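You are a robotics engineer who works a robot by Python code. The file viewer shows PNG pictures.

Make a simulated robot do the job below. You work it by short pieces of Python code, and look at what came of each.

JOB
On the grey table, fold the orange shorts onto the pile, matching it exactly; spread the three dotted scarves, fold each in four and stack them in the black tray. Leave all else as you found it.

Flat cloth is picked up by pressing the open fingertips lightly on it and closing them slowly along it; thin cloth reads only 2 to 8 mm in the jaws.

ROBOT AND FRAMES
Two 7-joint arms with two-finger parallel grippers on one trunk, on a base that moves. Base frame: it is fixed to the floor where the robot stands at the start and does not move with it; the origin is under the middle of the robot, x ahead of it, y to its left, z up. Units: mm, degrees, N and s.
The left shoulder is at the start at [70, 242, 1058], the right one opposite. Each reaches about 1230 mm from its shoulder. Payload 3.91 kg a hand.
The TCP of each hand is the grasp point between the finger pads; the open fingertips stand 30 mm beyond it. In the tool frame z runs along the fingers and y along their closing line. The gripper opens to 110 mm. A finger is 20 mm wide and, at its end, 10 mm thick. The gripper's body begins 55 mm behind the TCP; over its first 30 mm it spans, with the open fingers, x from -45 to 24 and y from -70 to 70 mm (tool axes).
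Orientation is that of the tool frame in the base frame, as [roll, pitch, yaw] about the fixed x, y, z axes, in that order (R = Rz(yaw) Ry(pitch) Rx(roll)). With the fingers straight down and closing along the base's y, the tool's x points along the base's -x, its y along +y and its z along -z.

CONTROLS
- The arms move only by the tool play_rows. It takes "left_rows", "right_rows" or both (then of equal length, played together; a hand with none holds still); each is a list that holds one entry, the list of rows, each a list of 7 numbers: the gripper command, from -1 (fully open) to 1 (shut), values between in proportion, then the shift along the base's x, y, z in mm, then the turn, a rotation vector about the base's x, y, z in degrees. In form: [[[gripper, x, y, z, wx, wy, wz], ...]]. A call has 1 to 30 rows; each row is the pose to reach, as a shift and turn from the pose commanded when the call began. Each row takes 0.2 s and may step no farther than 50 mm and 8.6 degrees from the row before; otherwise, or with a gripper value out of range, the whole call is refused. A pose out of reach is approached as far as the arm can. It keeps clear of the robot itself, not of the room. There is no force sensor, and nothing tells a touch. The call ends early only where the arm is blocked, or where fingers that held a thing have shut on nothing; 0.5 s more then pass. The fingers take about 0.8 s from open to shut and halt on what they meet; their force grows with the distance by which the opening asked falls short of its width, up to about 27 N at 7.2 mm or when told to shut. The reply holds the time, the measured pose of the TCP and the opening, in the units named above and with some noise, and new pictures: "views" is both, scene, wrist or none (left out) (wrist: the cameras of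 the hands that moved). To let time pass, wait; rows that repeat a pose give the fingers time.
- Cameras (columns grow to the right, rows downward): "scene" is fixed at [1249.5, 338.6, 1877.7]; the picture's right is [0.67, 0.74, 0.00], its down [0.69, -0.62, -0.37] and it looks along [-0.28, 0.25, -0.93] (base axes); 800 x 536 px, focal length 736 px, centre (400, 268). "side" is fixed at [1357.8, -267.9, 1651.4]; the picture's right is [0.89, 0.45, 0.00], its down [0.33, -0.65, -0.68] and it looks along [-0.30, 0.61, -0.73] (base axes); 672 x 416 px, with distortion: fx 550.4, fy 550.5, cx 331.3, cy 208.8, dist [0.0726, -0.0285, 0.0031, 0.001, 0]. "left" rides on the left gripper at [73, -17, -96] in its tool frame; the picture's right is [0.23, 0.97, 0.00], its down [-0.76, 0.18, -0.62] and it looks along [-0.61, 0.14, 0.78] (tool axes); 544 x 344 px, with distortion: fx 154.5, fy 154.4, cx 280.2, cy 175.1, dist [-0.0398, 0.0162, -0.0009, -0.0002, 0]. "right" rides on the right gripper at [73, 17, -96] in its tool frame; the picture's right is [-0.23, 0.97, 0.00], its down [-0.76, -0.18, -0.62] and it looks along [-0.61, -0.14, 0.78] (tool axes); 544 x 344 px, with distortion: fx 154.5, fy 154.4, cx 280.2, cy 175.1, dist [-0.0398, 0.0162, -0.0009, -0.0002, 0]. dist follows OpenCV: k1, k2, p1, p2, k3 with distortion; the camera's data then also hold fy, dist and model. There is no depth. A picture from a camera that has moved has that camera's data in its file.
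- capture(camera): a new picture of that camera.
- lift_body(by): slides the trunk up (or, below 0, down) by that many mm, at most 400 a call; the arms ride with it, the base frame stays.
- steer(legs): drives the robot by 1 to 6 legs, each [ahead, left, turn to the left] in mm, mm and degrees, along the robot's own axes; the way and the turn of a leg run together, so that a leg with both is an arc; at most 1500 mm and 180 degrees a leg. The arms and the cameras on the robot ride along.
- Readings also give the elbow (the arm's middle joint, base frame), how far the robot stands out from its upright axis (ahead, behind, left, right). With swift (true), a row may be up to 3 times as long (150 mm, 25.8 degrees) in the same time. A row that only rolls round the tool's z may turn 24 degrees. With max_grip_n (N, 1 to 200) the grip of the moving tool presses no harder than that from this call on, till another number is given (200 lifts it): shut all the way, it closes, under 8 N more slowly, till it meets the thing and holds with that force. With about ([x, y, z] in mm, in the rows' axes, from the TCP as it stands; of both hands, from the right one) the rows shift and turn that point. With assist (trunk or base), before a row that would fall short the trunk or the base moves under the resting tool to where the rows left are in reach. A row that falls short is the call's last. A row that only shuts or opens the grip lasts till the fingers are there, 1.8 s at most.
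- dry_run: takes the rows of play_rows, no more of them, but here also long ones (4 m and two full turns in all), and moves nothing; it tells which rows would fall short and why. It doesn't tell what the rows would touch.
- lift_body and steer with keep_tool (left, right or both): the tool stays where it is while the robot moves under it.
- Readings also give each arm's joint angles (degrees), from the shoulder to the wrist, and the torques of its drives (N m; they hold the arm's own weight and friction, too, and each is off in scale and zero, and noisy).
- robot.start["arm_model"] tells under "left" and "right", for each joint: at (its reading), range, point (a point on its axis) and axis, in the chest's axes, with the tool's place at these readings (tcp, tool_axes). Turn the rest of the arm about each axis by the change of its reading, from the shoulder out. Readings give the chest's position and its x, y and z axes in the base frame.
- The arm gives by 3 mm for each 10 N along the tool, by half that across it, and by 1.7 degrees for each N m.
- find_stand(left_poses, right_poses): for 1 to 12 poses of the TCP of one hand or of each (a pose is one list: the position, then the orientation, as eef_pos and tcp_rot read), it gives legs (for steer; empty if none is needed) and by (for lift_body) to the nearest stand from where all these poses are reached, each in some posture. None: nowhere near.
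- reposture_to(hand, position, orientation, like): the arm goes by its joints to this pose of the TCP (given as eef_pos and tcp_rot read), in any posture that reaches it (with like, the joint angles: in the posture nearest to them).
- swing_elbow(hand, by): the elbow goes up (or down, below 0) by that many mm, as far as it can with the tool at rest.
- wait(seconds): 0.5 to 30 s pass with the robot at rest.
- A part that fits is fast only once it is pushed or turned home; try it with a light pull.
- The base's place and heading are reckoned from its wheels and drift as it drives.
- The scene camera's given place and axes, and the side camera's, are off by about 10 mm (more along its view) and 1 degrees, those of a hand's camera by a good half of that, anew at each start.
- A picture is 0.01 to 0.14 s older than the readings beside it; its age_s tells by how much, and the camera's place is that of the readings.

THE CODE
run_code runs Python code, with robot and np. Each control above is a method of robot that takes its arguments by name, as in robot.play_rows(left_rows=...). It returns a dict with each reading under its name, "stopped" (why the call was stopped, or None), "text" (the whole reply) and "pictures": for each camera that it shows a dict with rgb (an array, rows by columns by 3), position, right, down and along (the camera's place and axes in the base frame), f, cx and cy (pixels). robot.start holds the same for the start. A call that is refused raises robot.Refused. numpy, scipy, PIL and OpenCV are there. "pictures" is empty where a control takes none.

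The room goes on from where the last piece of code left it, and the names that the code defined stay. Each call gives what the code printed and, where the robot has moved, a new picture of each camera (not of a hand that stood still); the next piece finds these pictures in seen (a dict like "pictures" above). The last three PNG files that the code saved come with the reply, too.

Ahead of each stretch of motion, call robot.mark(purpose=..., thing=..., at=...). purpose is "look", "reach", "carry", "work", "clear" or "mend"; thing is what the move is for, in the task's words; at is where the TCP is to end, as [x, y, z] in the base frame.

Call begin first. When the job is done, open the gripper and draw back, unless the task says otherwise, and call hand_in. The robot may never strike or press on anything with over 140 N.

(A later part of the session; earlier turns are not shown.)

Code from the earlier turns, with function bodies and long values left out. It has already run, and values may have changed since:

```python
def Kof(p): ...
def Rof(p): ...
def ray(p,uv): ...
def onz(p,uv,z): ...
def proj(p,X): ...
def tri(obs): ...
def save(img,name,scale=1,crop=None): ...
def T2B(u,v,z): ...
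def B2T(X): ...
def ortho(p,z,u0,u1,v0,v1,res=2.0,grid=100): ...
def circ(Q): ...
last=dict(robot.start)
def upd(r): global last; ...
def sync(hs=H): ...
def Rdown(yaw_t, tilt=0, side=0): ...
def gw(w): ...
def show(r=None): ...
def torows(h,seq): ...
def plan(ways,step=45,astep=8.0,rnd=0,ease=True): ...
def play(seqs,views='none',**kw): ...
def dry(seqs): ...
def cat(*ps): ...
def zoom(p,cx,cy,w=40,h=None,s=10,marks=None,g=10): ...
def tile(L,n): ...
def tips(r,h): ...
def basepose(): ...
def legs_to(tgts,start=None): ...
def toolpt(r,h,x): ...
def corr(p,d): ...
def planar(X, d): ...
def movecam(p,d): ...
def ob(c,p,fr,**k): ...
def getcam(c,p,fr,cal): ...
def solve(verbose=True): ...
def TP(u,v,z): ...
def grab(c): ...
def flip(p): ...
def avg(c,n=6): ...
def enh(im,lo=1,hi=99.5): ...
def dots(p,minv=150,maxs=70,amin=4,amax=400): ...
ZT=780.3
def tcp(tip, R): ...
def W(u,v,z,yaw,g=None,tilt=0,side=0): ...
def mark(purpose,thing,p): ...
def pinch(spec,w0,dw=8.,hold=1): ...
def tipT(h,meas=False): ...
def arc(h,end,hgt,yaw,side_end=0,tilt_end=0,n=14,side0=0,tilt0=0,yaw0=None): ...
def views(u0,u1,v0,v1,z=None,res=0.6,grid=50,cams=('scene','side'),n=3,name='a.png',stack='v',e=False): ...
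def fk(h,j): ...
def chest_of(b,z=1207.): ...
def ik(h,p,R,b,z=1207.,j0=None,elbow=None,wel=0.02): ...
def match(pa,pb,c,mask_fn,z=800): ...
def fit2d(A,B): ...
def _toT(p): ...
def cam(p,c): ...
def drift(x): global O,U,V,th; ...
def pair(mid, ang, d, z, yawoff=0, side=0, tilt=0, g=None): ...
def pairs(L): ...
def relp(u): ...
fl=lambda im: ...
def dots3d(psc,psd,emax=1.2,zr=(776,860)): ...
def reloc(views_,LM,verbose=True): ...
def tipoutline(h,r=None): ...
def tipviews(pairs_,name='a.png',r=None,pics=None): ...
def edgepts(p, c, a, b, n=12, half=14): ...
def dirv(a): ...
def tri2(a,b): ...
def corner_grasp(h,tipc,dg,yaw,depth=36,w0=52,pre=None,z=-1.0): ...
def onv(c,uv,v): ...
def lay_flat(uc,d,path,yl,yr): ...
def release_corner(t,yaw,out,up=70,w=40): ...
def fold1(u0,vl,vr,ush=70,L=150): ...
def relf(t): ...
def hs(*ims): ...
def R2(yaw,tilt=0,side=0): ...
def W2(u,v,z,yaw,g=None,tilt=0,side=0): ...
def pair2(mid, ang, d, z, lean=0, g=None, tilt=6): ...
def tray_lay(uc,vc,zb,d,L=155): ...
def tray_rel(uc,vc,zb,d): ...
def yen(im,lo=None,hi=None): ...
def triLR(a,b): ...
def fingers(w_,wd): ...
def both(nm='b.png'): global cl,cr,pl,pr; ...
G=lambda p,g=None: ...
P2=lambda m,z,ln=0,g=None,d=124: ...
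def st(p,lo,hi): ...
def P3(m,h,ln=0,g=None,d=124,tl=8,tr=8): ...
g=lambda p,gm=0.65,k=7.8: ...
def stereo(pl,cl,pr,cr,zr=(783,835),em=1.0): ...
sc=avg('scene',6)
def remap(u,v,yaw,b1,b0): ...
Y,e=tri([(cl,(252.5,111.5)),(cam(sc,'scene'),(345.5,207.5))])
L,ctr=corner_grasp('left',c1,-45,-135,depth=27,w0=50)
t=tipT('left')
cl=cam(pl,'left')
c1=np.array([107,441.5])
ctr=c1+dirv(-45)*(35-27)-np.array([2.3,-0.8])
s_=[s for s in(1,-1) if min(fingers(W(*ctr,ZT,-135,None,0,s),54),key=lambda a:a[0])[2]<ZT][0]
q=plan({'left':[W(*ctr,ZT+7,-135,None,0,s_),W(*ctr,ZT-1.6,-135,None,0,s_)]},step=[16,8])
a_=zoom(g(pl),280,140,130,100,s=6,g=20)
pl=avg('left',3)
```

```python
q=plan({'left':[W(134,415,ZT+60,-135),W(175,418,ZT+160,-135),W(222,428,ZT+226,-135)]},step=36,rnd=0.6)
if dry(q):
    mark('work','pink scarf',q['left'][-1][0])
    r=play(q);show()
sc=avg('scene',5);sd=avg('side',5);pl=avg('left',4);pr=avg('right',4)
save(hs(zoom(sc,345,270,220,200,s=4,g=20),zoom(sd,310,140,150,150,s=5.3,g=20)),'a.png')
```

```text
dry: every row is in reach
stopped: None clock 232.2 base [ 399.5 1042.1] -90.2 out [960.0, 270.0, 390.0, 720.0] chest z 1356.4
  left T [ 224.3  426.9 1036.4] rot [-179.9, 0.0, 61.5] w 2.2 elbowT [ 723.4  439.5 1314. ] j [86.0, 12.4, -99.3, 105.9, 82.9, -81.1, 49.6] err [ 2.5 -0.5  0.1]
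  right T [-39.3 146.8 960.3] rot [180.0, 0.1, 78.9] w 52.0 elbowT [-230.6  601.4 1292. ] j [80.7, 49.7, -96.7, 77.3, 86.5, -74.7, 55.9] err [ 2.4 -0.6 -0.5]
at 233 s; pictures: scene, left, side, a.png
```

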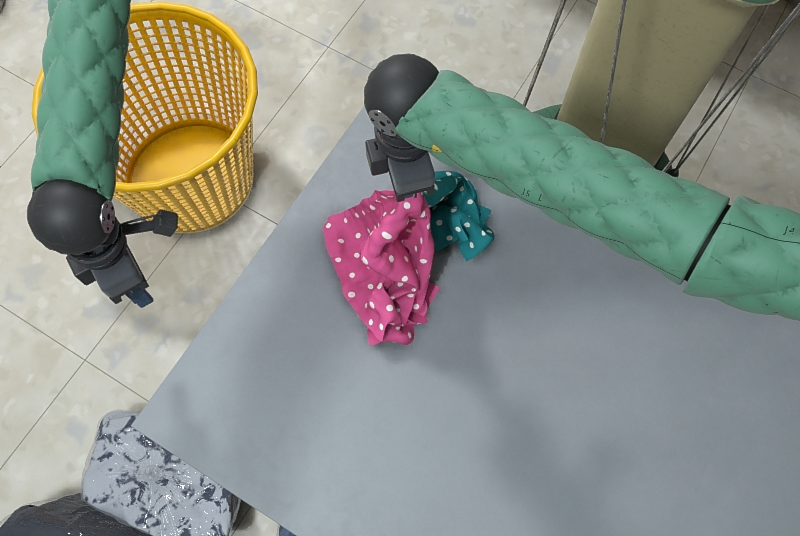

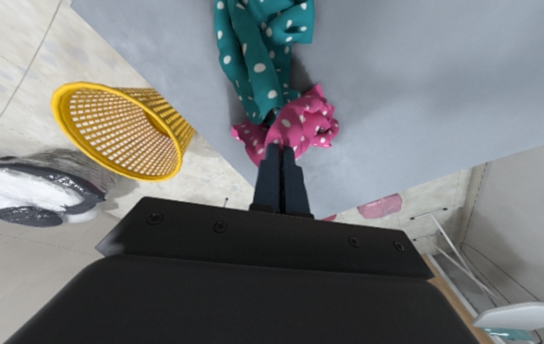

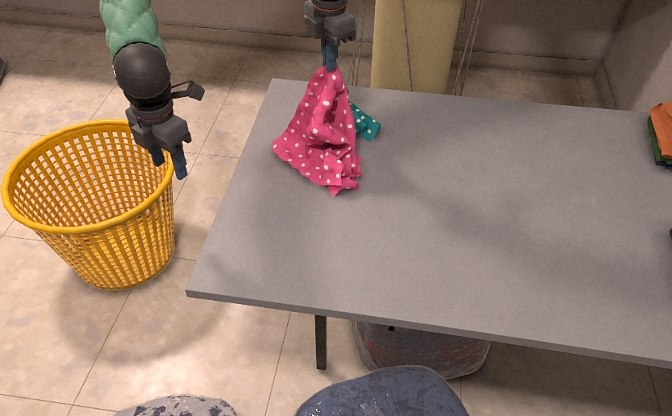

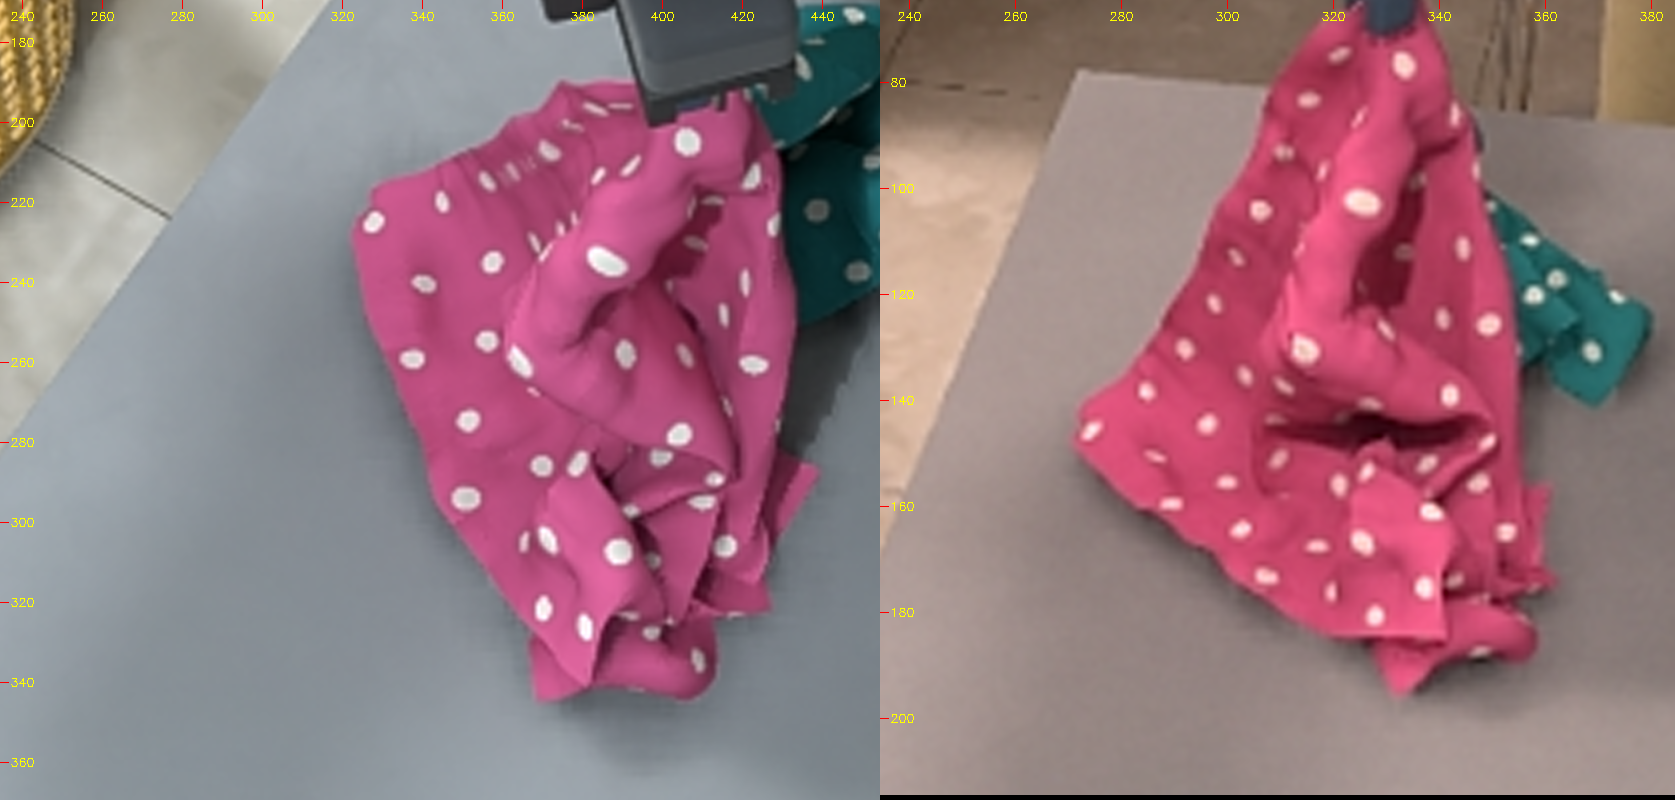

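```python
for k,(a,b) in {'dot':((328,225),(274.3,145.6)),'d2':((345,220),(285,138)),'d3':((340.5,240.5),(286.5,150.8)),'d4':((337.5,259.3),(289.5,159.5)),'d5':((357.5,235),(296.3,144.3)),'d6':((356,214.5),(292,130.2)),'e1':((327.5,216.3),(272,141.5)),'e2':((322,229),(271.5,149))}.items(): print(k,*tri2(a,b))
cl=cam(pl,'left');cr=cam(pr,'right')
save(hs(ortho(cam(sc,'scene'),ZT+4,20,200,280,480,0.33,50),ortho(cam(sd,'side'),ZT+4,20,200,280,480,0.33,50)),'a.png')
save(hs(zoom(g(pl),280,85,170,170,s=5,g=20),pr['rgb']),'b.png')
```

```text
dot [ 95.5 405.5 789. ] 0.4
d2 [118.7 423.  801.4] 0.5
d3 [128.  392.9 787.9] 0.6
d4 [142.  362.  789.6] 0.4
d5 [148.2 413.4 793.6] 0.4
d6 [134.4 434.1 818.6] 0.7
e1 [ 86.9 417.8 790.4] 0.6
e2 [ 90.4 395.2 786.5] 0.7
at 233 s; pictures: a.png, b.png
```

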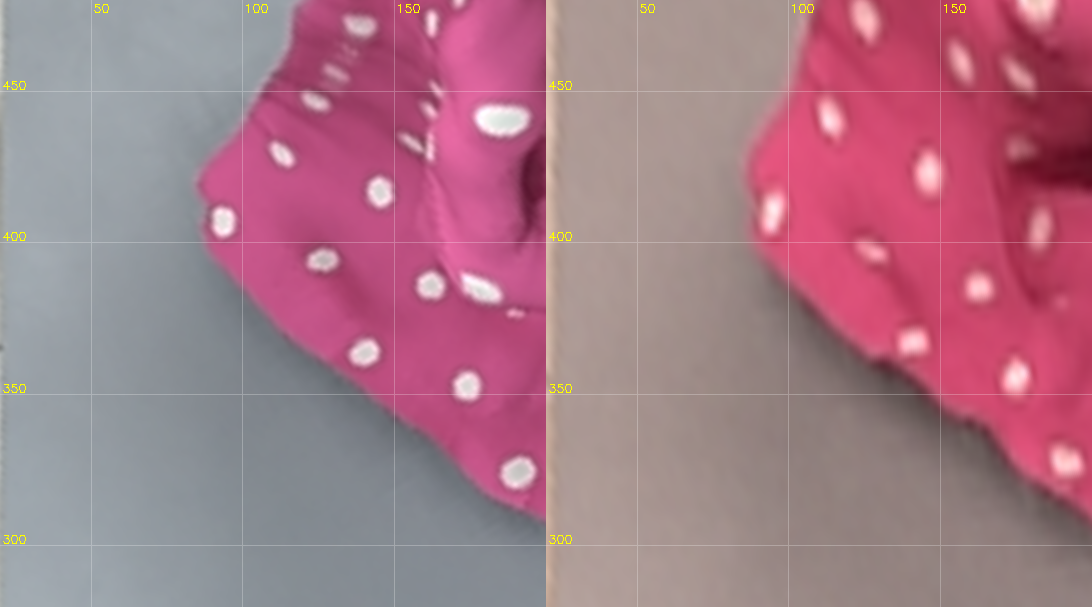

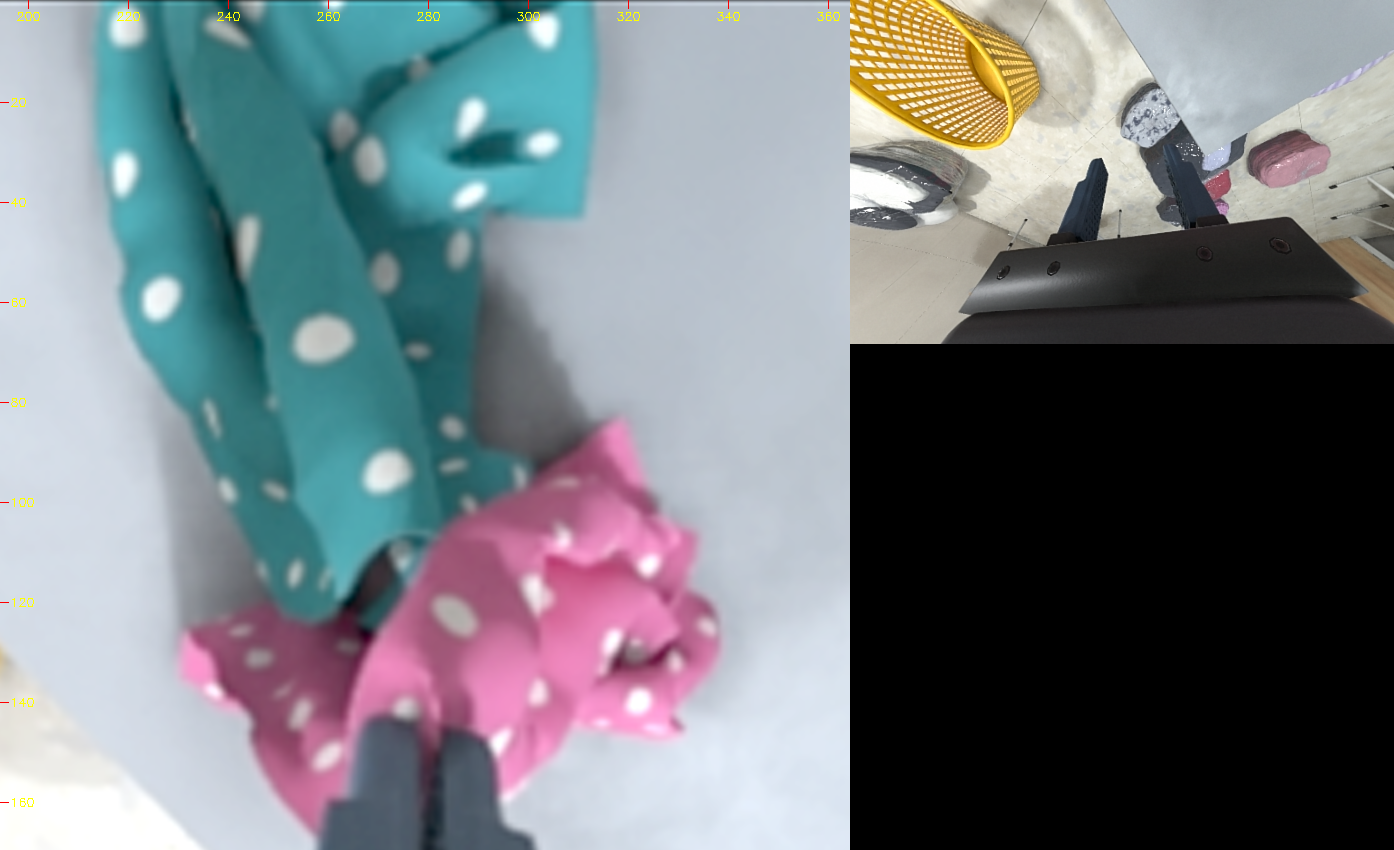

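```python
print(B2T(cam(sc,'scene')['position']),B2T(cam(sd,'side')['position']),B2T(cl['position']))
pl=avg('left',6);cl=cam(pl,'left')
save(hs(zoom(g(sc),445,205,130,130,s=6,g=10),zoom(g(sd),350,105,80,100,s=7.8,g=10)),'a.png')
D=dots(pl,amin=3);D=D[np.abs(D[:,2]-90)<15]
for d in D:
    r_=ray(cl,d[:2])[0];ca=r_@np.array(cl['along'])
    dist=np.sqrt(np.pi*4.8**2*154.5**2/ca**3/d[3]);print(d[:2].round(),d[3],round(dist),B2T(np.array(cl['position'])+r_*dist).round())
```

```text
[ 463.8   33.2 1890.6] [ 386.4 -575.3 1663.9] [ 265.   490.1 1132.7]
[220.   5.] 44.0 385 [216. 595. 765.]
[245.   1.] 10.0 798 [243. 672. 357.]
[261.   0.] 7.0 943 [295. 673. 208.]
[303.   6.] 32.0 432 [343. 527. 710.]
[240.   6.] 18.0 584 [232. 624. 566.]
[289.  23.] 35.0 376 [302. 517. 760.]
[303.  28.] 25.0 437 [329. 500. 701.]
[269.  32.] 31.0 383 [267. 527. 752.]
[288.  39.] 26.0 403 [294. 500. 731.]
[244.  48.] 28.0 380 [214. 533. 758.]
[286.  50.] 14.0 520 [287. 487. 613.]
[272.  54.] 14.0 509 [249. 499. 625.]
[227.  59.] 52.0 273 [201. 523. 870.]
[259.  67.] 82.0 199 [241. 492. 935.]
[237.  82.] 4.0 869 [ 38. 504. 294.]
[285.  85.] 7.0 622 [237. 405. 518.]
[272.  94.] 61.0 203 [238. 463. 933.]
[250.  98.] 4.0 798 [ 66. 425. 363.]
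[253. 114.] 7.0 565 [105. 397. 599.]
at 233 s; pictures: a.png
```

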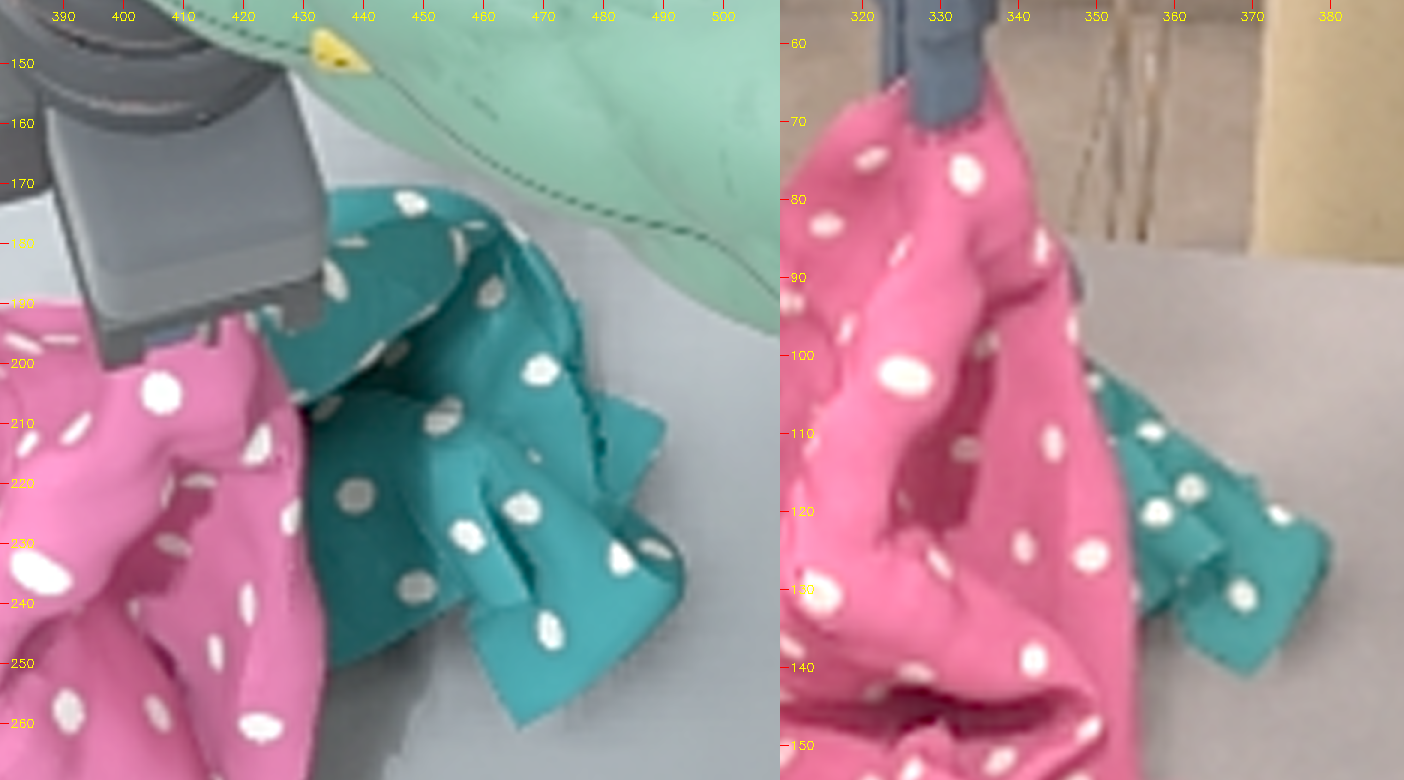

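```python
pl=avg('left',14);cl=cam(pl,'left')
save(zoom(g(pl),274,112,80,70,s=16,g=10),'a.png')
for px in[(262,118),(272,107),(283,108),(268,123),(274,125)]:
    print(px,[B2T(onz(cl,px,z)).round()[:2].tolist() for z in(800,880,920,940,960)])
```

```text
(262, 118) [[176.0, 416.0], [197.0, 434.0], [208.0, 443.0], [213.0, 447.0], [219.0, 452.0]]
(272, 107) [[207.0, 424.0], [221.0, 440.0], [228.0, 448.0], [231.0, 452.0], [235.0, 456.0]]
(283, 108) [[225.0, 410.0], [234.0, 429.0], [239.0, 439.0], [242.0, 444.0], [244.0, 449.0]]
(268, 123) [[181.0, 401.0], [201.0, 422.0], [211.0, 433.0], [216.0, 438.0], [221.0, 444.0]]
(274, 125) [[189.0, 390.0], [208.0, 414.0], [217.0, 426.0], [221.0, 432.0], [226.0, 438.0]]
at 233 s; pictures: a.png
```

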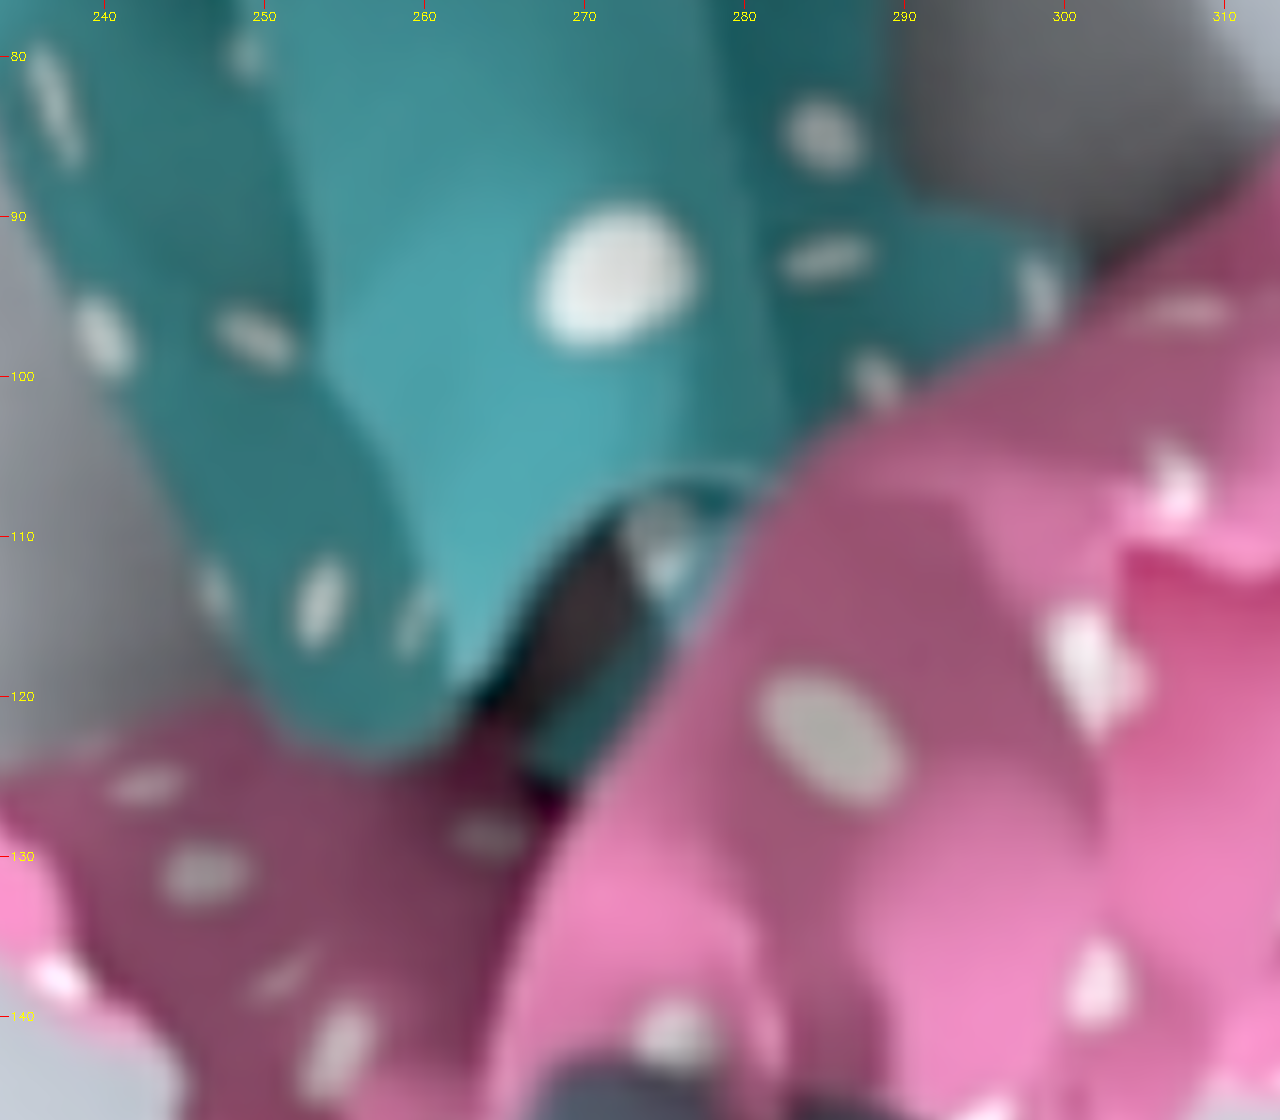

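```python
b=basepose()
for w_ in (W(130,605,ZT+95,-45),W(205,600,ZT+2,-45),W(205,600,ZT+2,-20,None,10),W(150,660,ZT+2,-45)):
    j,e,el=ik('right',w_[0],w_[1],b,z=last['chest position'][2]);print(j.round(),round(e,1),el.round())
q=plan({'right':[W(-20,470,ZT+130,-75,gw(45)),W(120,595,ZT+95,-40,gw(40),8)]},step=47,rnd=1.2)
if dry(q):
    mark('mend','teal scarf',q['right'][-1][0])
    r=play(q);show()
    pr=avg('right',6);cr=cam(pr,'right');pl=avg('left',4);cl=cam(pl,'left')
    save(pr,'a.png',2.4)
    save(ortho(cr,ZT+8,120,360,420,690,0.35,50),'b.png')
```

```text
[  73.   65. -111.  137.   58.  -72.   33.] 0.0 [-322.  730. 1270.]
[  68.   52. -114.  129.   50.  -69.   43.] 0.0 [-250.  647. 1205.]
[  69.   56. -117.  130.   46.  -57.   18.] 0.0 [-275.  672. 1222.]
[  65.   60. -117.  134.   44.  -68.   42.] 0.0 [-299.  713. 1216.]
dry: every row is in reach
stopped: None clock 236.0 base [ 399.5 1042.1] -90.2 out [700.0, 270.0, 390.0, 830.0] chest z 1357.1
  left T [ 224.   426.9 1036. ] rot [-179.9, -0.1, 61.5] w 2.2 elbowT [ 722.4  439.7 1313. ] j [85.9, 12.3, -99.4, 105.5, 82.9, -81.0, 49.3] err [ 2.2 -0.5 -0.3]
  right T [119.3 597.2 905.5] rot [179.9, 8.0, 156.3] w 40.0 elbowT [-340.1  775.2 1277. ] j [71.1, 70.4, -109.4, 138.6, 52.3, -64.4, 26.5] err [2.5 0.2 0.5]
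at 236 s; pictures: scene, right, side, a.png, b.png
```

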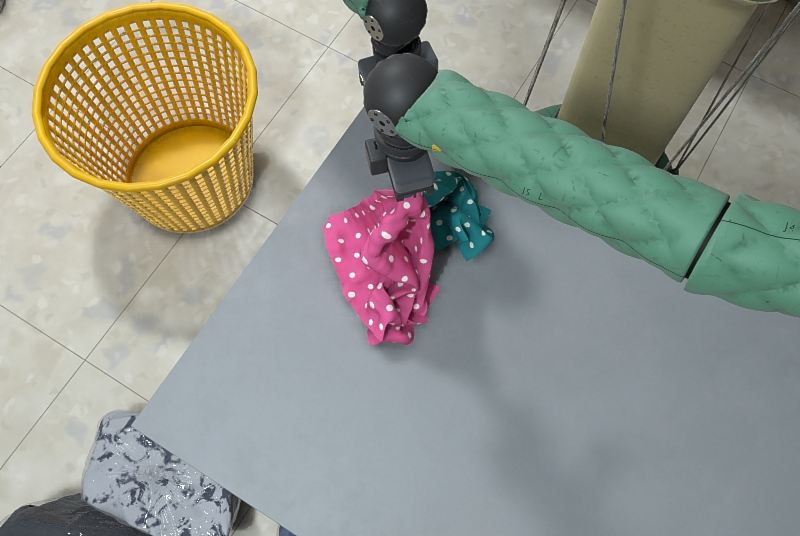

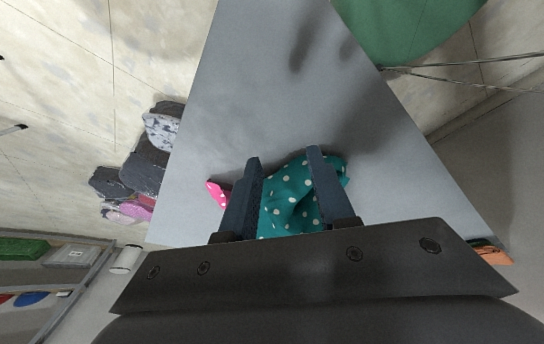

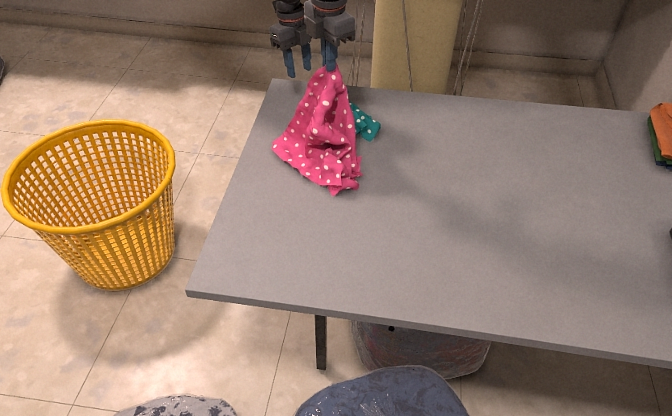

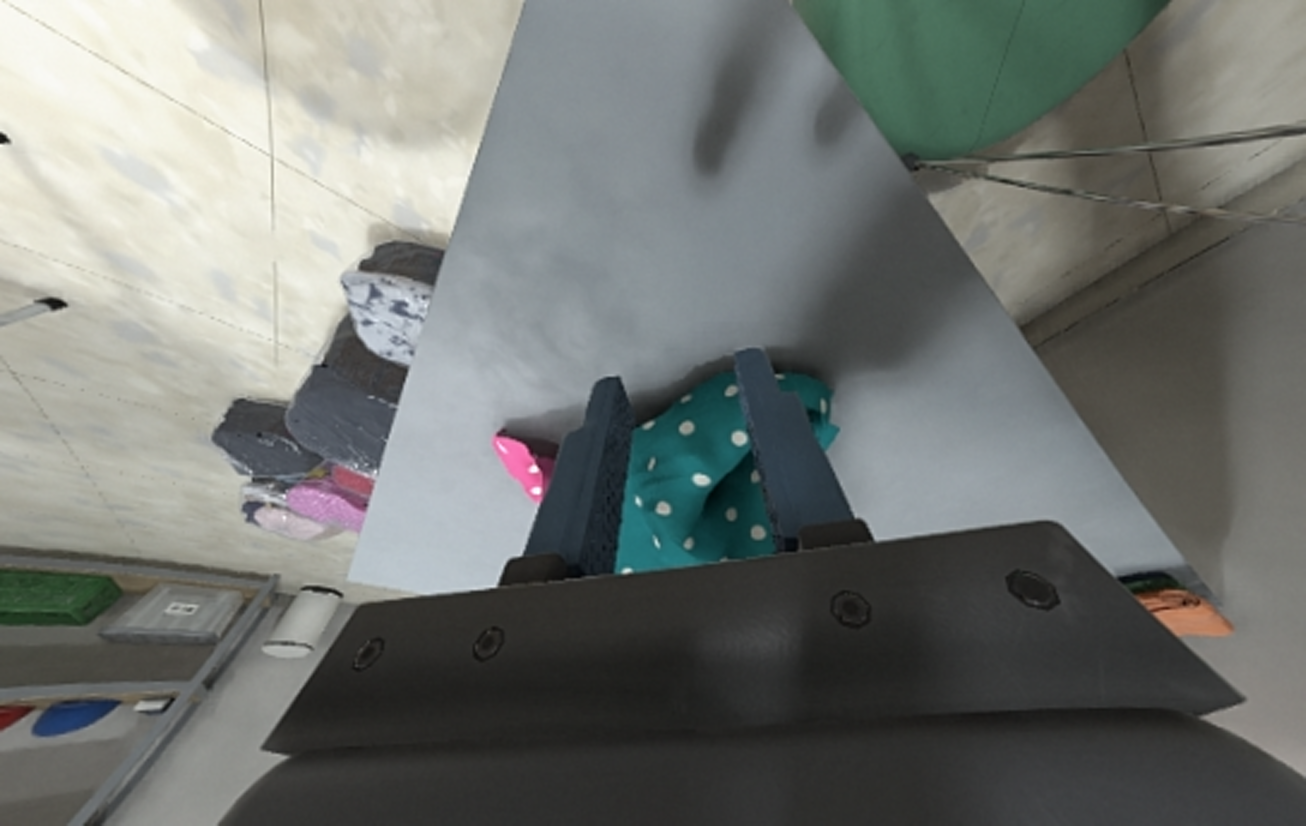

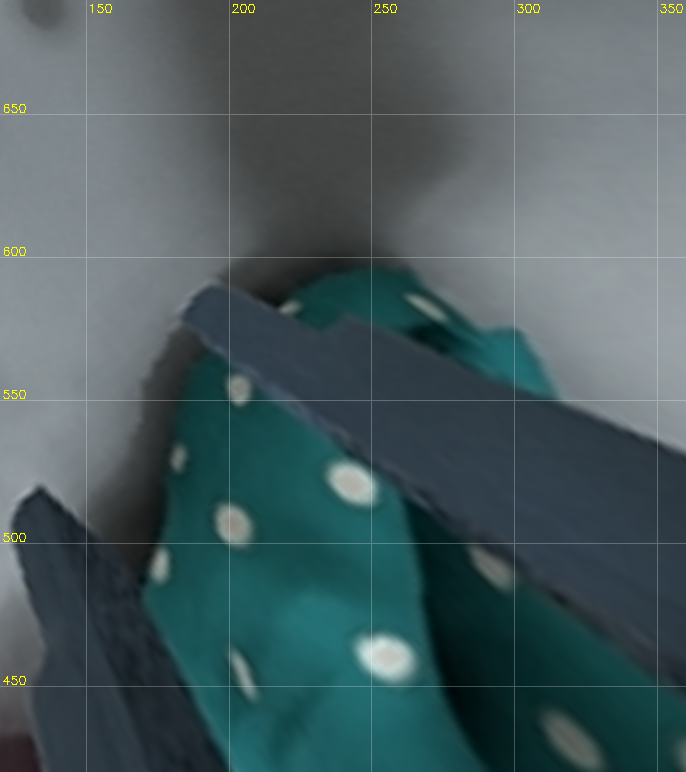

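```python
q=plan({'right':[W(188,568,ZT+55,-42,None,10),W(203,552,ZT+10,-42,None,10),W(203,552,ZT+1.5,-42,None,10)]},step=[34,24,9],rnd=0.4)
dry(q);mark('mend','teal scarf',q['right'][-1][0])
r=play(q);print(tipT('right',True))
pl=avg('left',3);a_=zoom(g(pl),270,85,150,170,s=5,g=20)
q=plan({'right':[W(165,605,ZT+1.5,-42,None,10)],'left':[W(238,392,ZT+242,-135)]},step=14)
dry(q);mark('mend','teal scarf',q['right'][-1][0])
r=play(q);show();print(tipT('right',True))
pl=avg('left',3);save(hs(a_,zoom(g(pl),270,85,150,170,s=5,g=20)),'a.png')
```

```text
dry: every row is in reach
[205.3 551.4 782.2]
dry: every row is in reach
stopped: None clock 239.8 base [ 399.5 1042.1] -90.2 out [720.0, 270.0, 400.0, 790.0] chest z 1357.5
  left T [ 240.3  391.2 1052. ] rot [-179.9, -0.1, 61.6] w 2.2 elbowT [ 737.3  440.6 1325. ] j [87.0, 13.9, -98.6, 103.1, 84.6, -81.5, 45.0] err [ 2.4 -0.1 -0.3]
  right T [163.2 607.8 812.4] rot [179.8, 10.0, 154.5] w 40.0 elbowT [-304.3  730.3 1213. ] j [61.8, 62.2, -110.9, 132.6, 39.8, -60.1, 36.4] err [ 2.2 -0.   1.1]
[167.2 604.4 782.9]
at 240 s; pictures: scene, right, left, side, a.png
```

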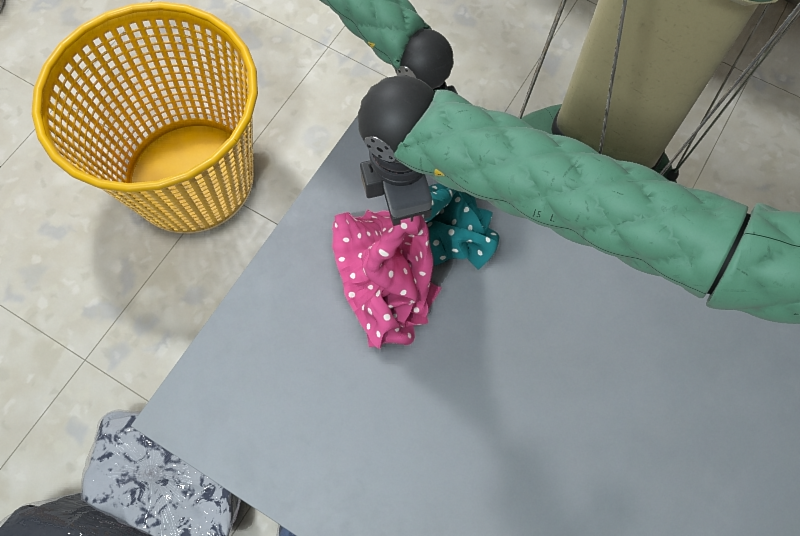

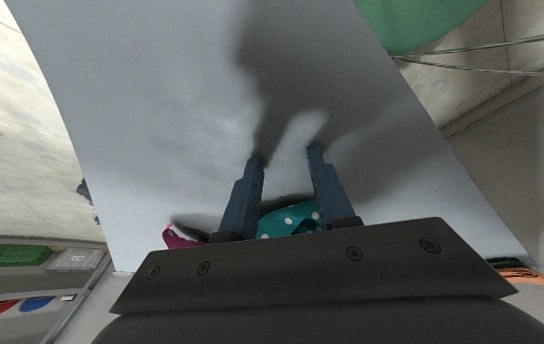

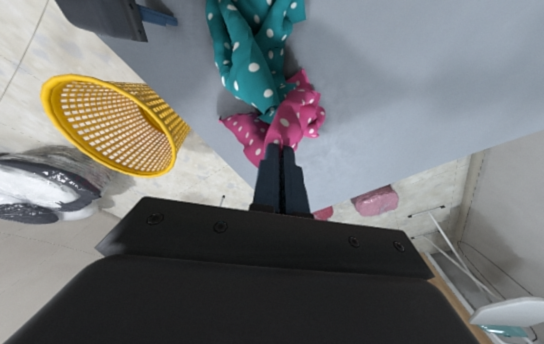

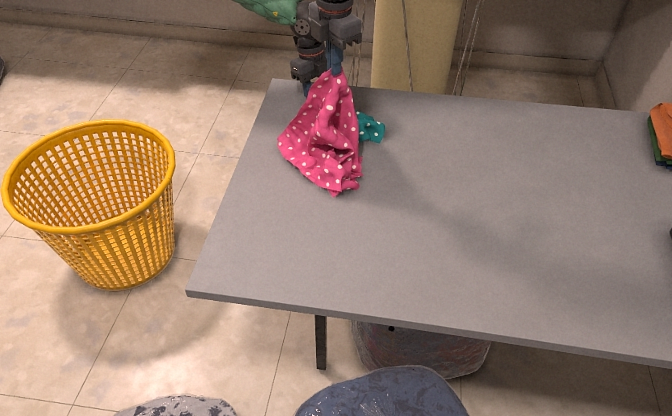

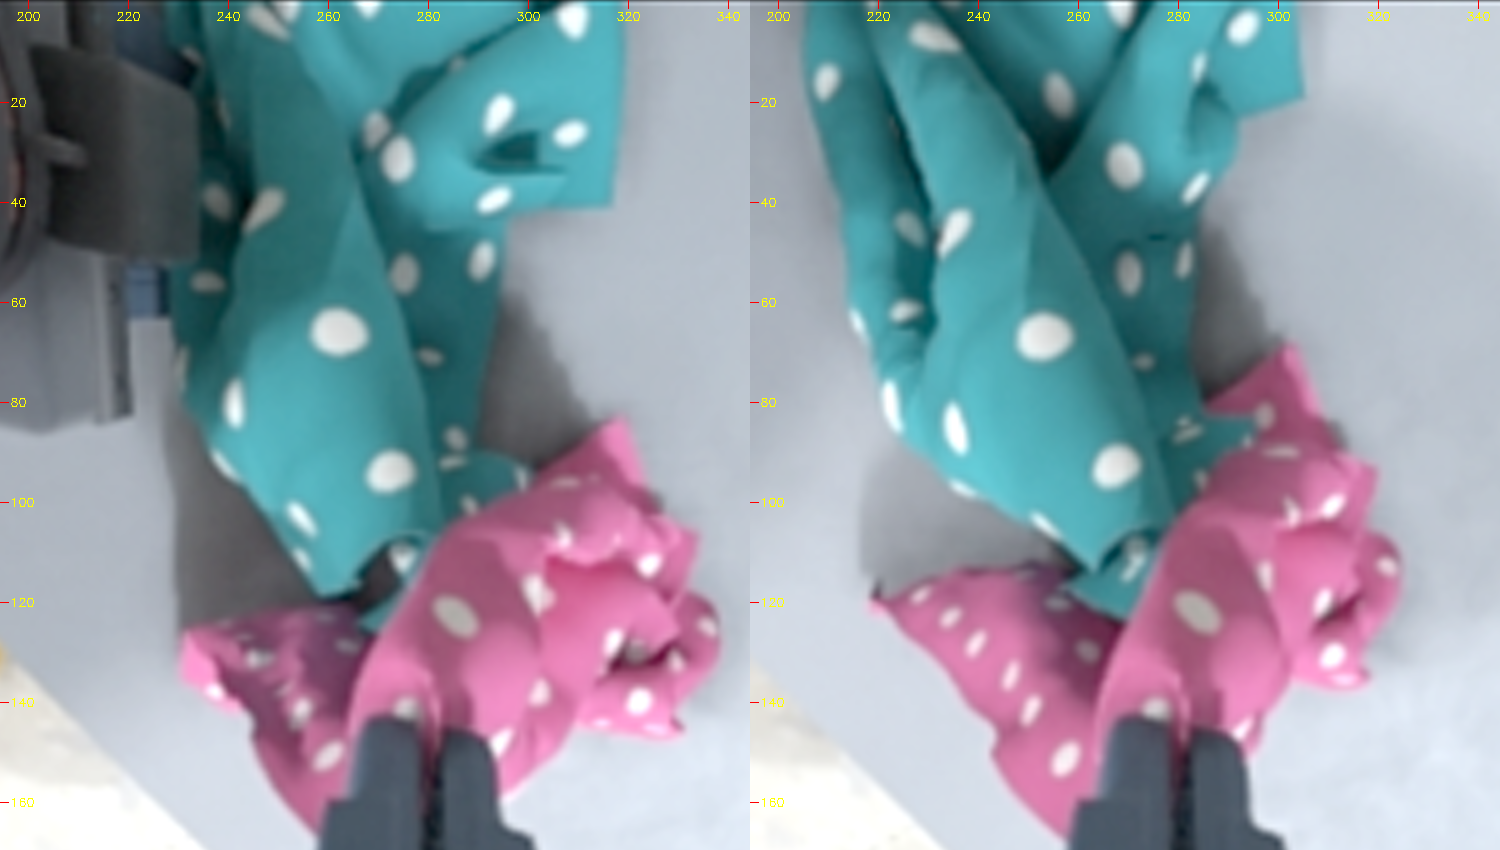

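```python
s_=[s for s in(18,-18) if B2T(W(0,0,0,-90,None,0,s)[0])[0]<0][0];print(s_)
q=plan({'right':[W(168,600,ZT+60,-58,gw(55),6,s_*0.3),W(195,560,ZT+135,-88,gw(76),0,s_)]},step=40,rnd=0.5)
if dry(q):
    mark('mend','teal scarf',q['right'][-1][0])
    r=play(q);show()
    pr=avg('right',6);cr=cam(pr,'right');pl=avg('left',4);cl=cam(pl,'left');sc=avg('scene',3)
    save(hs(zoom(g(pr),275,155,150,150,s=5.5,g=20),zoom(g(pl),260,70,130,140,s=5.5,g=20)),'a.png')
    for a,c in stereo(pl,cl,pr,cr,zr=(780,1000),em=2.0): print(a,c)
```

```text
18
dry: every row is in reach
stopped: None clock 242.4 base [ 399.5 1042.1] -90.2 out [720.0, 270.0, 400.0, 800.0] chest z 1356.2
  left T [ 240.1  390.6 1052.4] rot [-179.9, -0.1, 61.5] w 2.2 elbowT [ 737.3  440.6 1324. ] j [87.1, 13.9, -98.5, 103.1, 84.7, -81.5, 45.0] err [ 2.4 -0.7  0.1]
  right T [188.  559.2 944.9] rot [162.0, -0.1, 108.4] w 77.0 elbowT [-319.8  738.  1258. ] j [68.5, 65.7, -98.4, 135.3, 69.3, -60.4, 68.9] err [2.4 0.2 1.1]
[219.0, 0.0] [[237.0, 555.0, 806.0, np.float64(0.8)], [242.0, 551.0, 825.0, np.float64(2.0)], [245.0, 543.0, 850.0, np.float64(1.4)]]
[269.0, 1.0] [[301.0, 514.0, 812.0, np.float64(0.1)]]
[293.0, 4.0] []
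[232.0, 7.0] [[250.0, 542.0, 802.0, np.float64(1.3)], [253.0, 534.0, 832.0, np.float64(0.7)]]
[284.0, 12.0] [[319.0, 496.0, 780.0, np.float64(0.7)]]
[210.0, 15.0] [[214.0, 551.0, 809.0, np.float64(0.6)], [224.0, 538.0, 856.0, np.float64(0.5)], [228.0, 528.0, 886.0, np.float64(1.9)]]
[256.0, 18.0] [[273.0, 513.0, 787.0, np.float64(1.7)]]
[270.0, 32.0] []
[236.0, 45.0] [[243.0, 486.0, 923.0, np.float64(1.0)]]
[271.0, 54.0] []
[225.0, 62.0] [[207.0, 489.0, 862.0, np.float64(0.0)], [219.0, 483.0, 910.0, np.float64(0.4)]]
[254.0, 67.0] [[237.0, 461.0, 853.0, np.float64(1.2)]]
[236.0, 85.0] []
[100.0, 90.0] [[-65.0, 601.0, 788.0, np.float64(1.2)], [-19.0, 582.0, 835.0, np.float64(1.5)], [-18.0, 581.0, 839.0, np.float64(0.7)], [-7.0, 577.0, 847.0, np.float64(1.9)], [-6.0, 575.0, 851.0, np.float64(0.3)], [-1.0, 574.0, 855.0, np.float64(0.3)]]
[106.0, 90.0] [[-59.0, 597.0, 784.0, np.float64(1.7)], [-48.0, 592.0, 797.0, np.float64(0.3)], [-31.0, 585.0, 815.0, np.float64(1.0)], [-22.0, 580.0, 828.0, np.float64(1.4)], [-10.0, 575.0, 840.0, np.float64(0.8)]]
[268.0, 93.0] [[237.0, 419.0, 858.0, np.float64(0.8)]]
[64.0, 94.0] []
[72.0, 94.0] [[-26.0, 584.0, 875.0, np.float64(1.2)], [-16.0, 579.0, 888.0, np.float64(1.3)], [-10.0, 577.0, 890.0, np.float64(0.5)]]
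[80.0, 94.0] [[-31.0, 584.0, 864.0, np.float64(0.4)], [-8.0, 575.0, 883.0, np.float64(1.7)], [-2.0, 572.0, 888.0, np.float64(1.9)], [-6.0, 574.0, 887.0, np.float64(0.5)]]
[93.0, 94.0] [[-84.0, 604.0, 791.0, np.float64(1.3)], [-71.0, 599.0, 804.0, np.float64(0.7)], [-38.0, 585.0, 837.0, np.float64(0.7)], [-8.0, 573.0, 864.0, np.float64(1.9)], [-7.0, 572.0, 869.0, np.float64(0.3)], [-2.0, 570.0, 873.0, np.float64(0.3)]]
[110.0, 93.0] [[-62.0, 590.0, 784.0, np.float64(0.7)], [-43.0, 582.0, 803.0, np.float64(1.3)], [-33.0, 578.0, 817.0, np.float64(1.2)], [-19.0, 572.0, 831.0, np.float64(0.6)]]
[133.0, 92.0] []
[114.0, 96.0] [[-53.0, 580.0, 792.0, np.float64(1.3)], [-43.0, 575.0, 807.0, np.float64(1.3)], [-28.0, 570.0, 821.0, np.float64(0.6)]]
[118.0, 96.0] [[-49.0, 576.0, 788.0, np.float64(0.4)]]
[63.0, 100.0] []
[71.0, 100.0] [[-27.0, 577.0, 883.0, np.float64(2.0)]]
[79.0, 99.0] [[-39.0, 581.0, 865.0, np.float64(0.7)], [-27.0, 576.0, 878.0, np.float64(1.9)], [-21.0, 574.0, 881.0, np.float64(0.0)]]
[122.0, 100.0] []
[126.0, 100.0] []
[311.0, 100.0] []
[303.0, 102.0] []
[86.0, 104.0] [[-53.0, 577.0, 852.0, np.float64(0.0)], [-27.0, 568.0, 873.0, np.float64(1.9)], [-33.0, 570.0, 871.0, np.float64(0.7)]]
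[103.0, 102.0] [[-67.0, 579.0, 810.0, np.float64(0.7)], [-31.0, 566.0, 843.0, np.float64(2.0)], [-29.0, 565.0, 849.0, np.float64(0.5)], [-23.0, 563.0, 854.0, np.float64(0.2)]]
[130.0, 102.0] []
[64.0, 106.0] []
[72.0, 106.0] []
[80.0, 105.0] [[-40.0, 573.0, 872.0, np.float64(1.0)]]
[94.0, 109.0] [[-74.0, 575.0, 831.0, np.float64(1.2)], [-70.0, 573.0, 838.0, np.float64(1.2)], [-40.0, 563.0, 861.0, np.float64(1.0)], [-48.0, 565.0, 859.0, np.float64(1.8)]]
[136.0, 110.0] []
[67.0, 113.0] []
[87.0, 116.0] []
[298.0, 114.0] [[261.0, 339.0, 793.0, np.float64(1.5)]]
[309.0, 119.0] []
[285.0, 122.0] []
[235.0, 123.0] [[141.0, 404.0, 829.0, np.float64(0.1)], [159.0, 411.0, 870.0, np.float64(0.1)]]
[240.0, 128.0] [[137.0, 387.0, 814.0, np.float64(1.2)], [157.0, 397.0, 860.0, np.float64(1.1)]]
[311.0, 130.0] []
[247.0, 135.0] []
[251.0, 142.0] []
[258.0, 152.0] []
[160.0, 166.0] []
at 242 s; pictures: scene, right, side, a.png
```

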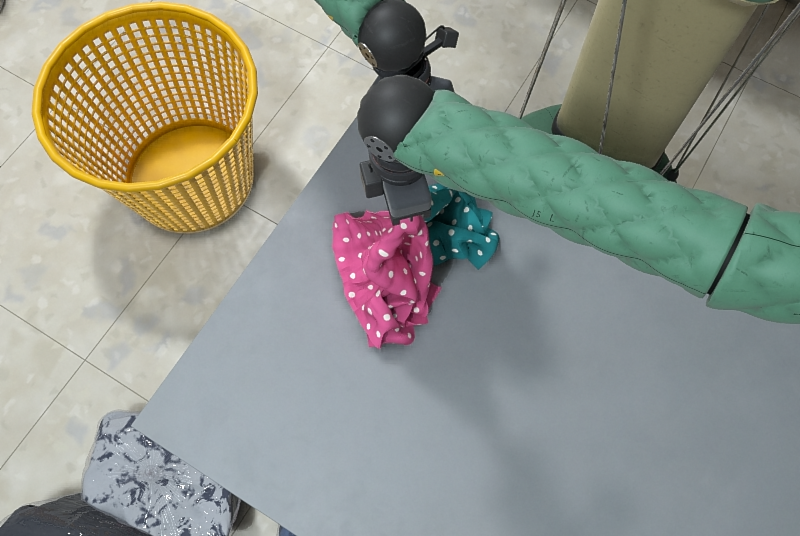

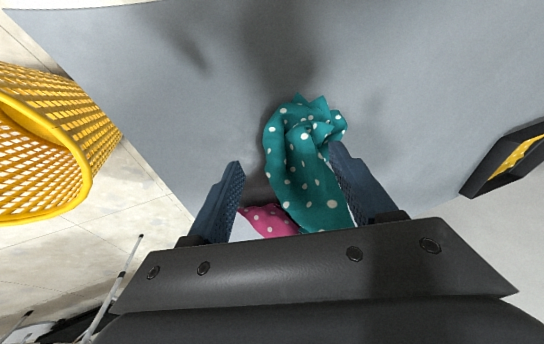

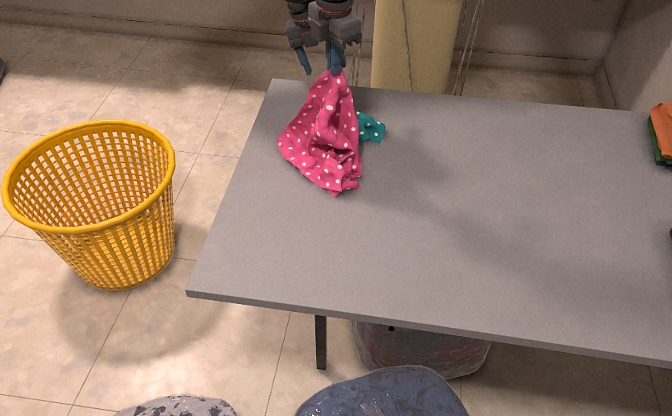

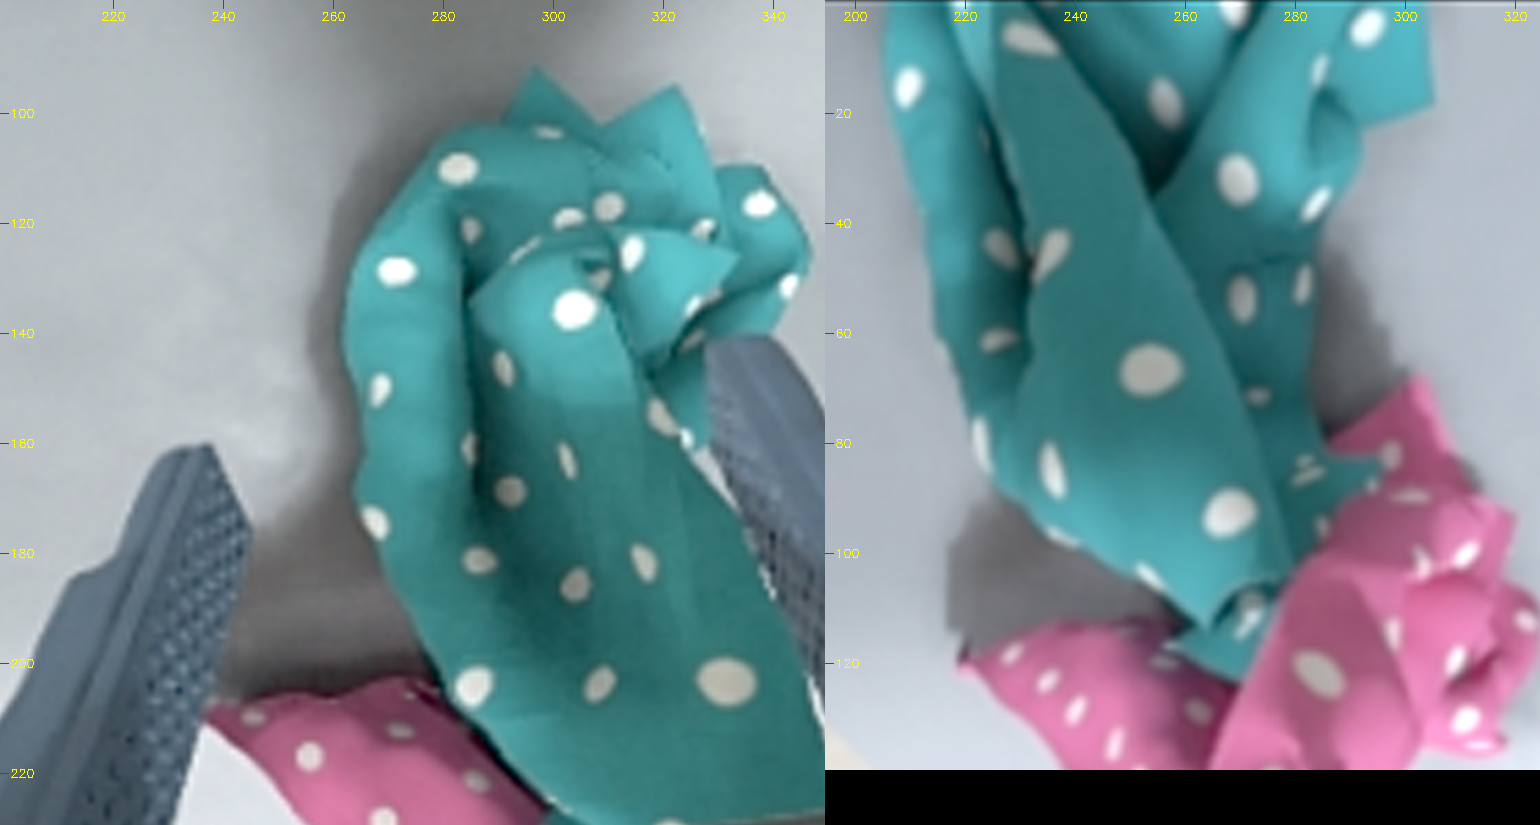

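```python
q=plan({'right':[W(226,515,ZT+132,-90,gw(60),0,16),W(246,506,ZT+72,-90,gw(56),0,16)]},step=[30,22],rnd=0.4)
if dry(q):
    mark('mend','teal scarf',q['right'][-1][0])
    r=play(q);show()
    pr=avg('right',4);cr=cam(pr,'right');pl=avg('left',4);cl=cam(pl,'left')
    save(hs(zoom(g(pr),280,150,170,150,s=5,g=20),zoom(g(pl),260,70,130,140,s=5.3,g=20)),'a.png')
```

```text
dry: every row is in reach
stopped: None clock 244.1 base [ 399.5 1042.1] -90.2 out [720.0, 270.0, 400.0, 750.0] chest z 1357.7
  left T [ 239.8  391.  1052.6] rot [-179.9, -0.1, 61.5] w 2.2 elbowT [ 737.3  440.6 1325. ] j [87.0, 13.9, -98.5, 103.1, 84.6, -81.5, 45.1] err [ 2.  -0.4  0.3]
  right T [240.  505.9 882.1] rot [164.2, 0.0, 106.6] w 56.0 elbowT [-264.6  666.6 1213. ] j [65.5, 55.1, -98.9, 125.7, 64.9, -60.4, 73.7] err [2.2 0.6 1. ]
at 244 s; pictures: scene, right, side, a.png
```

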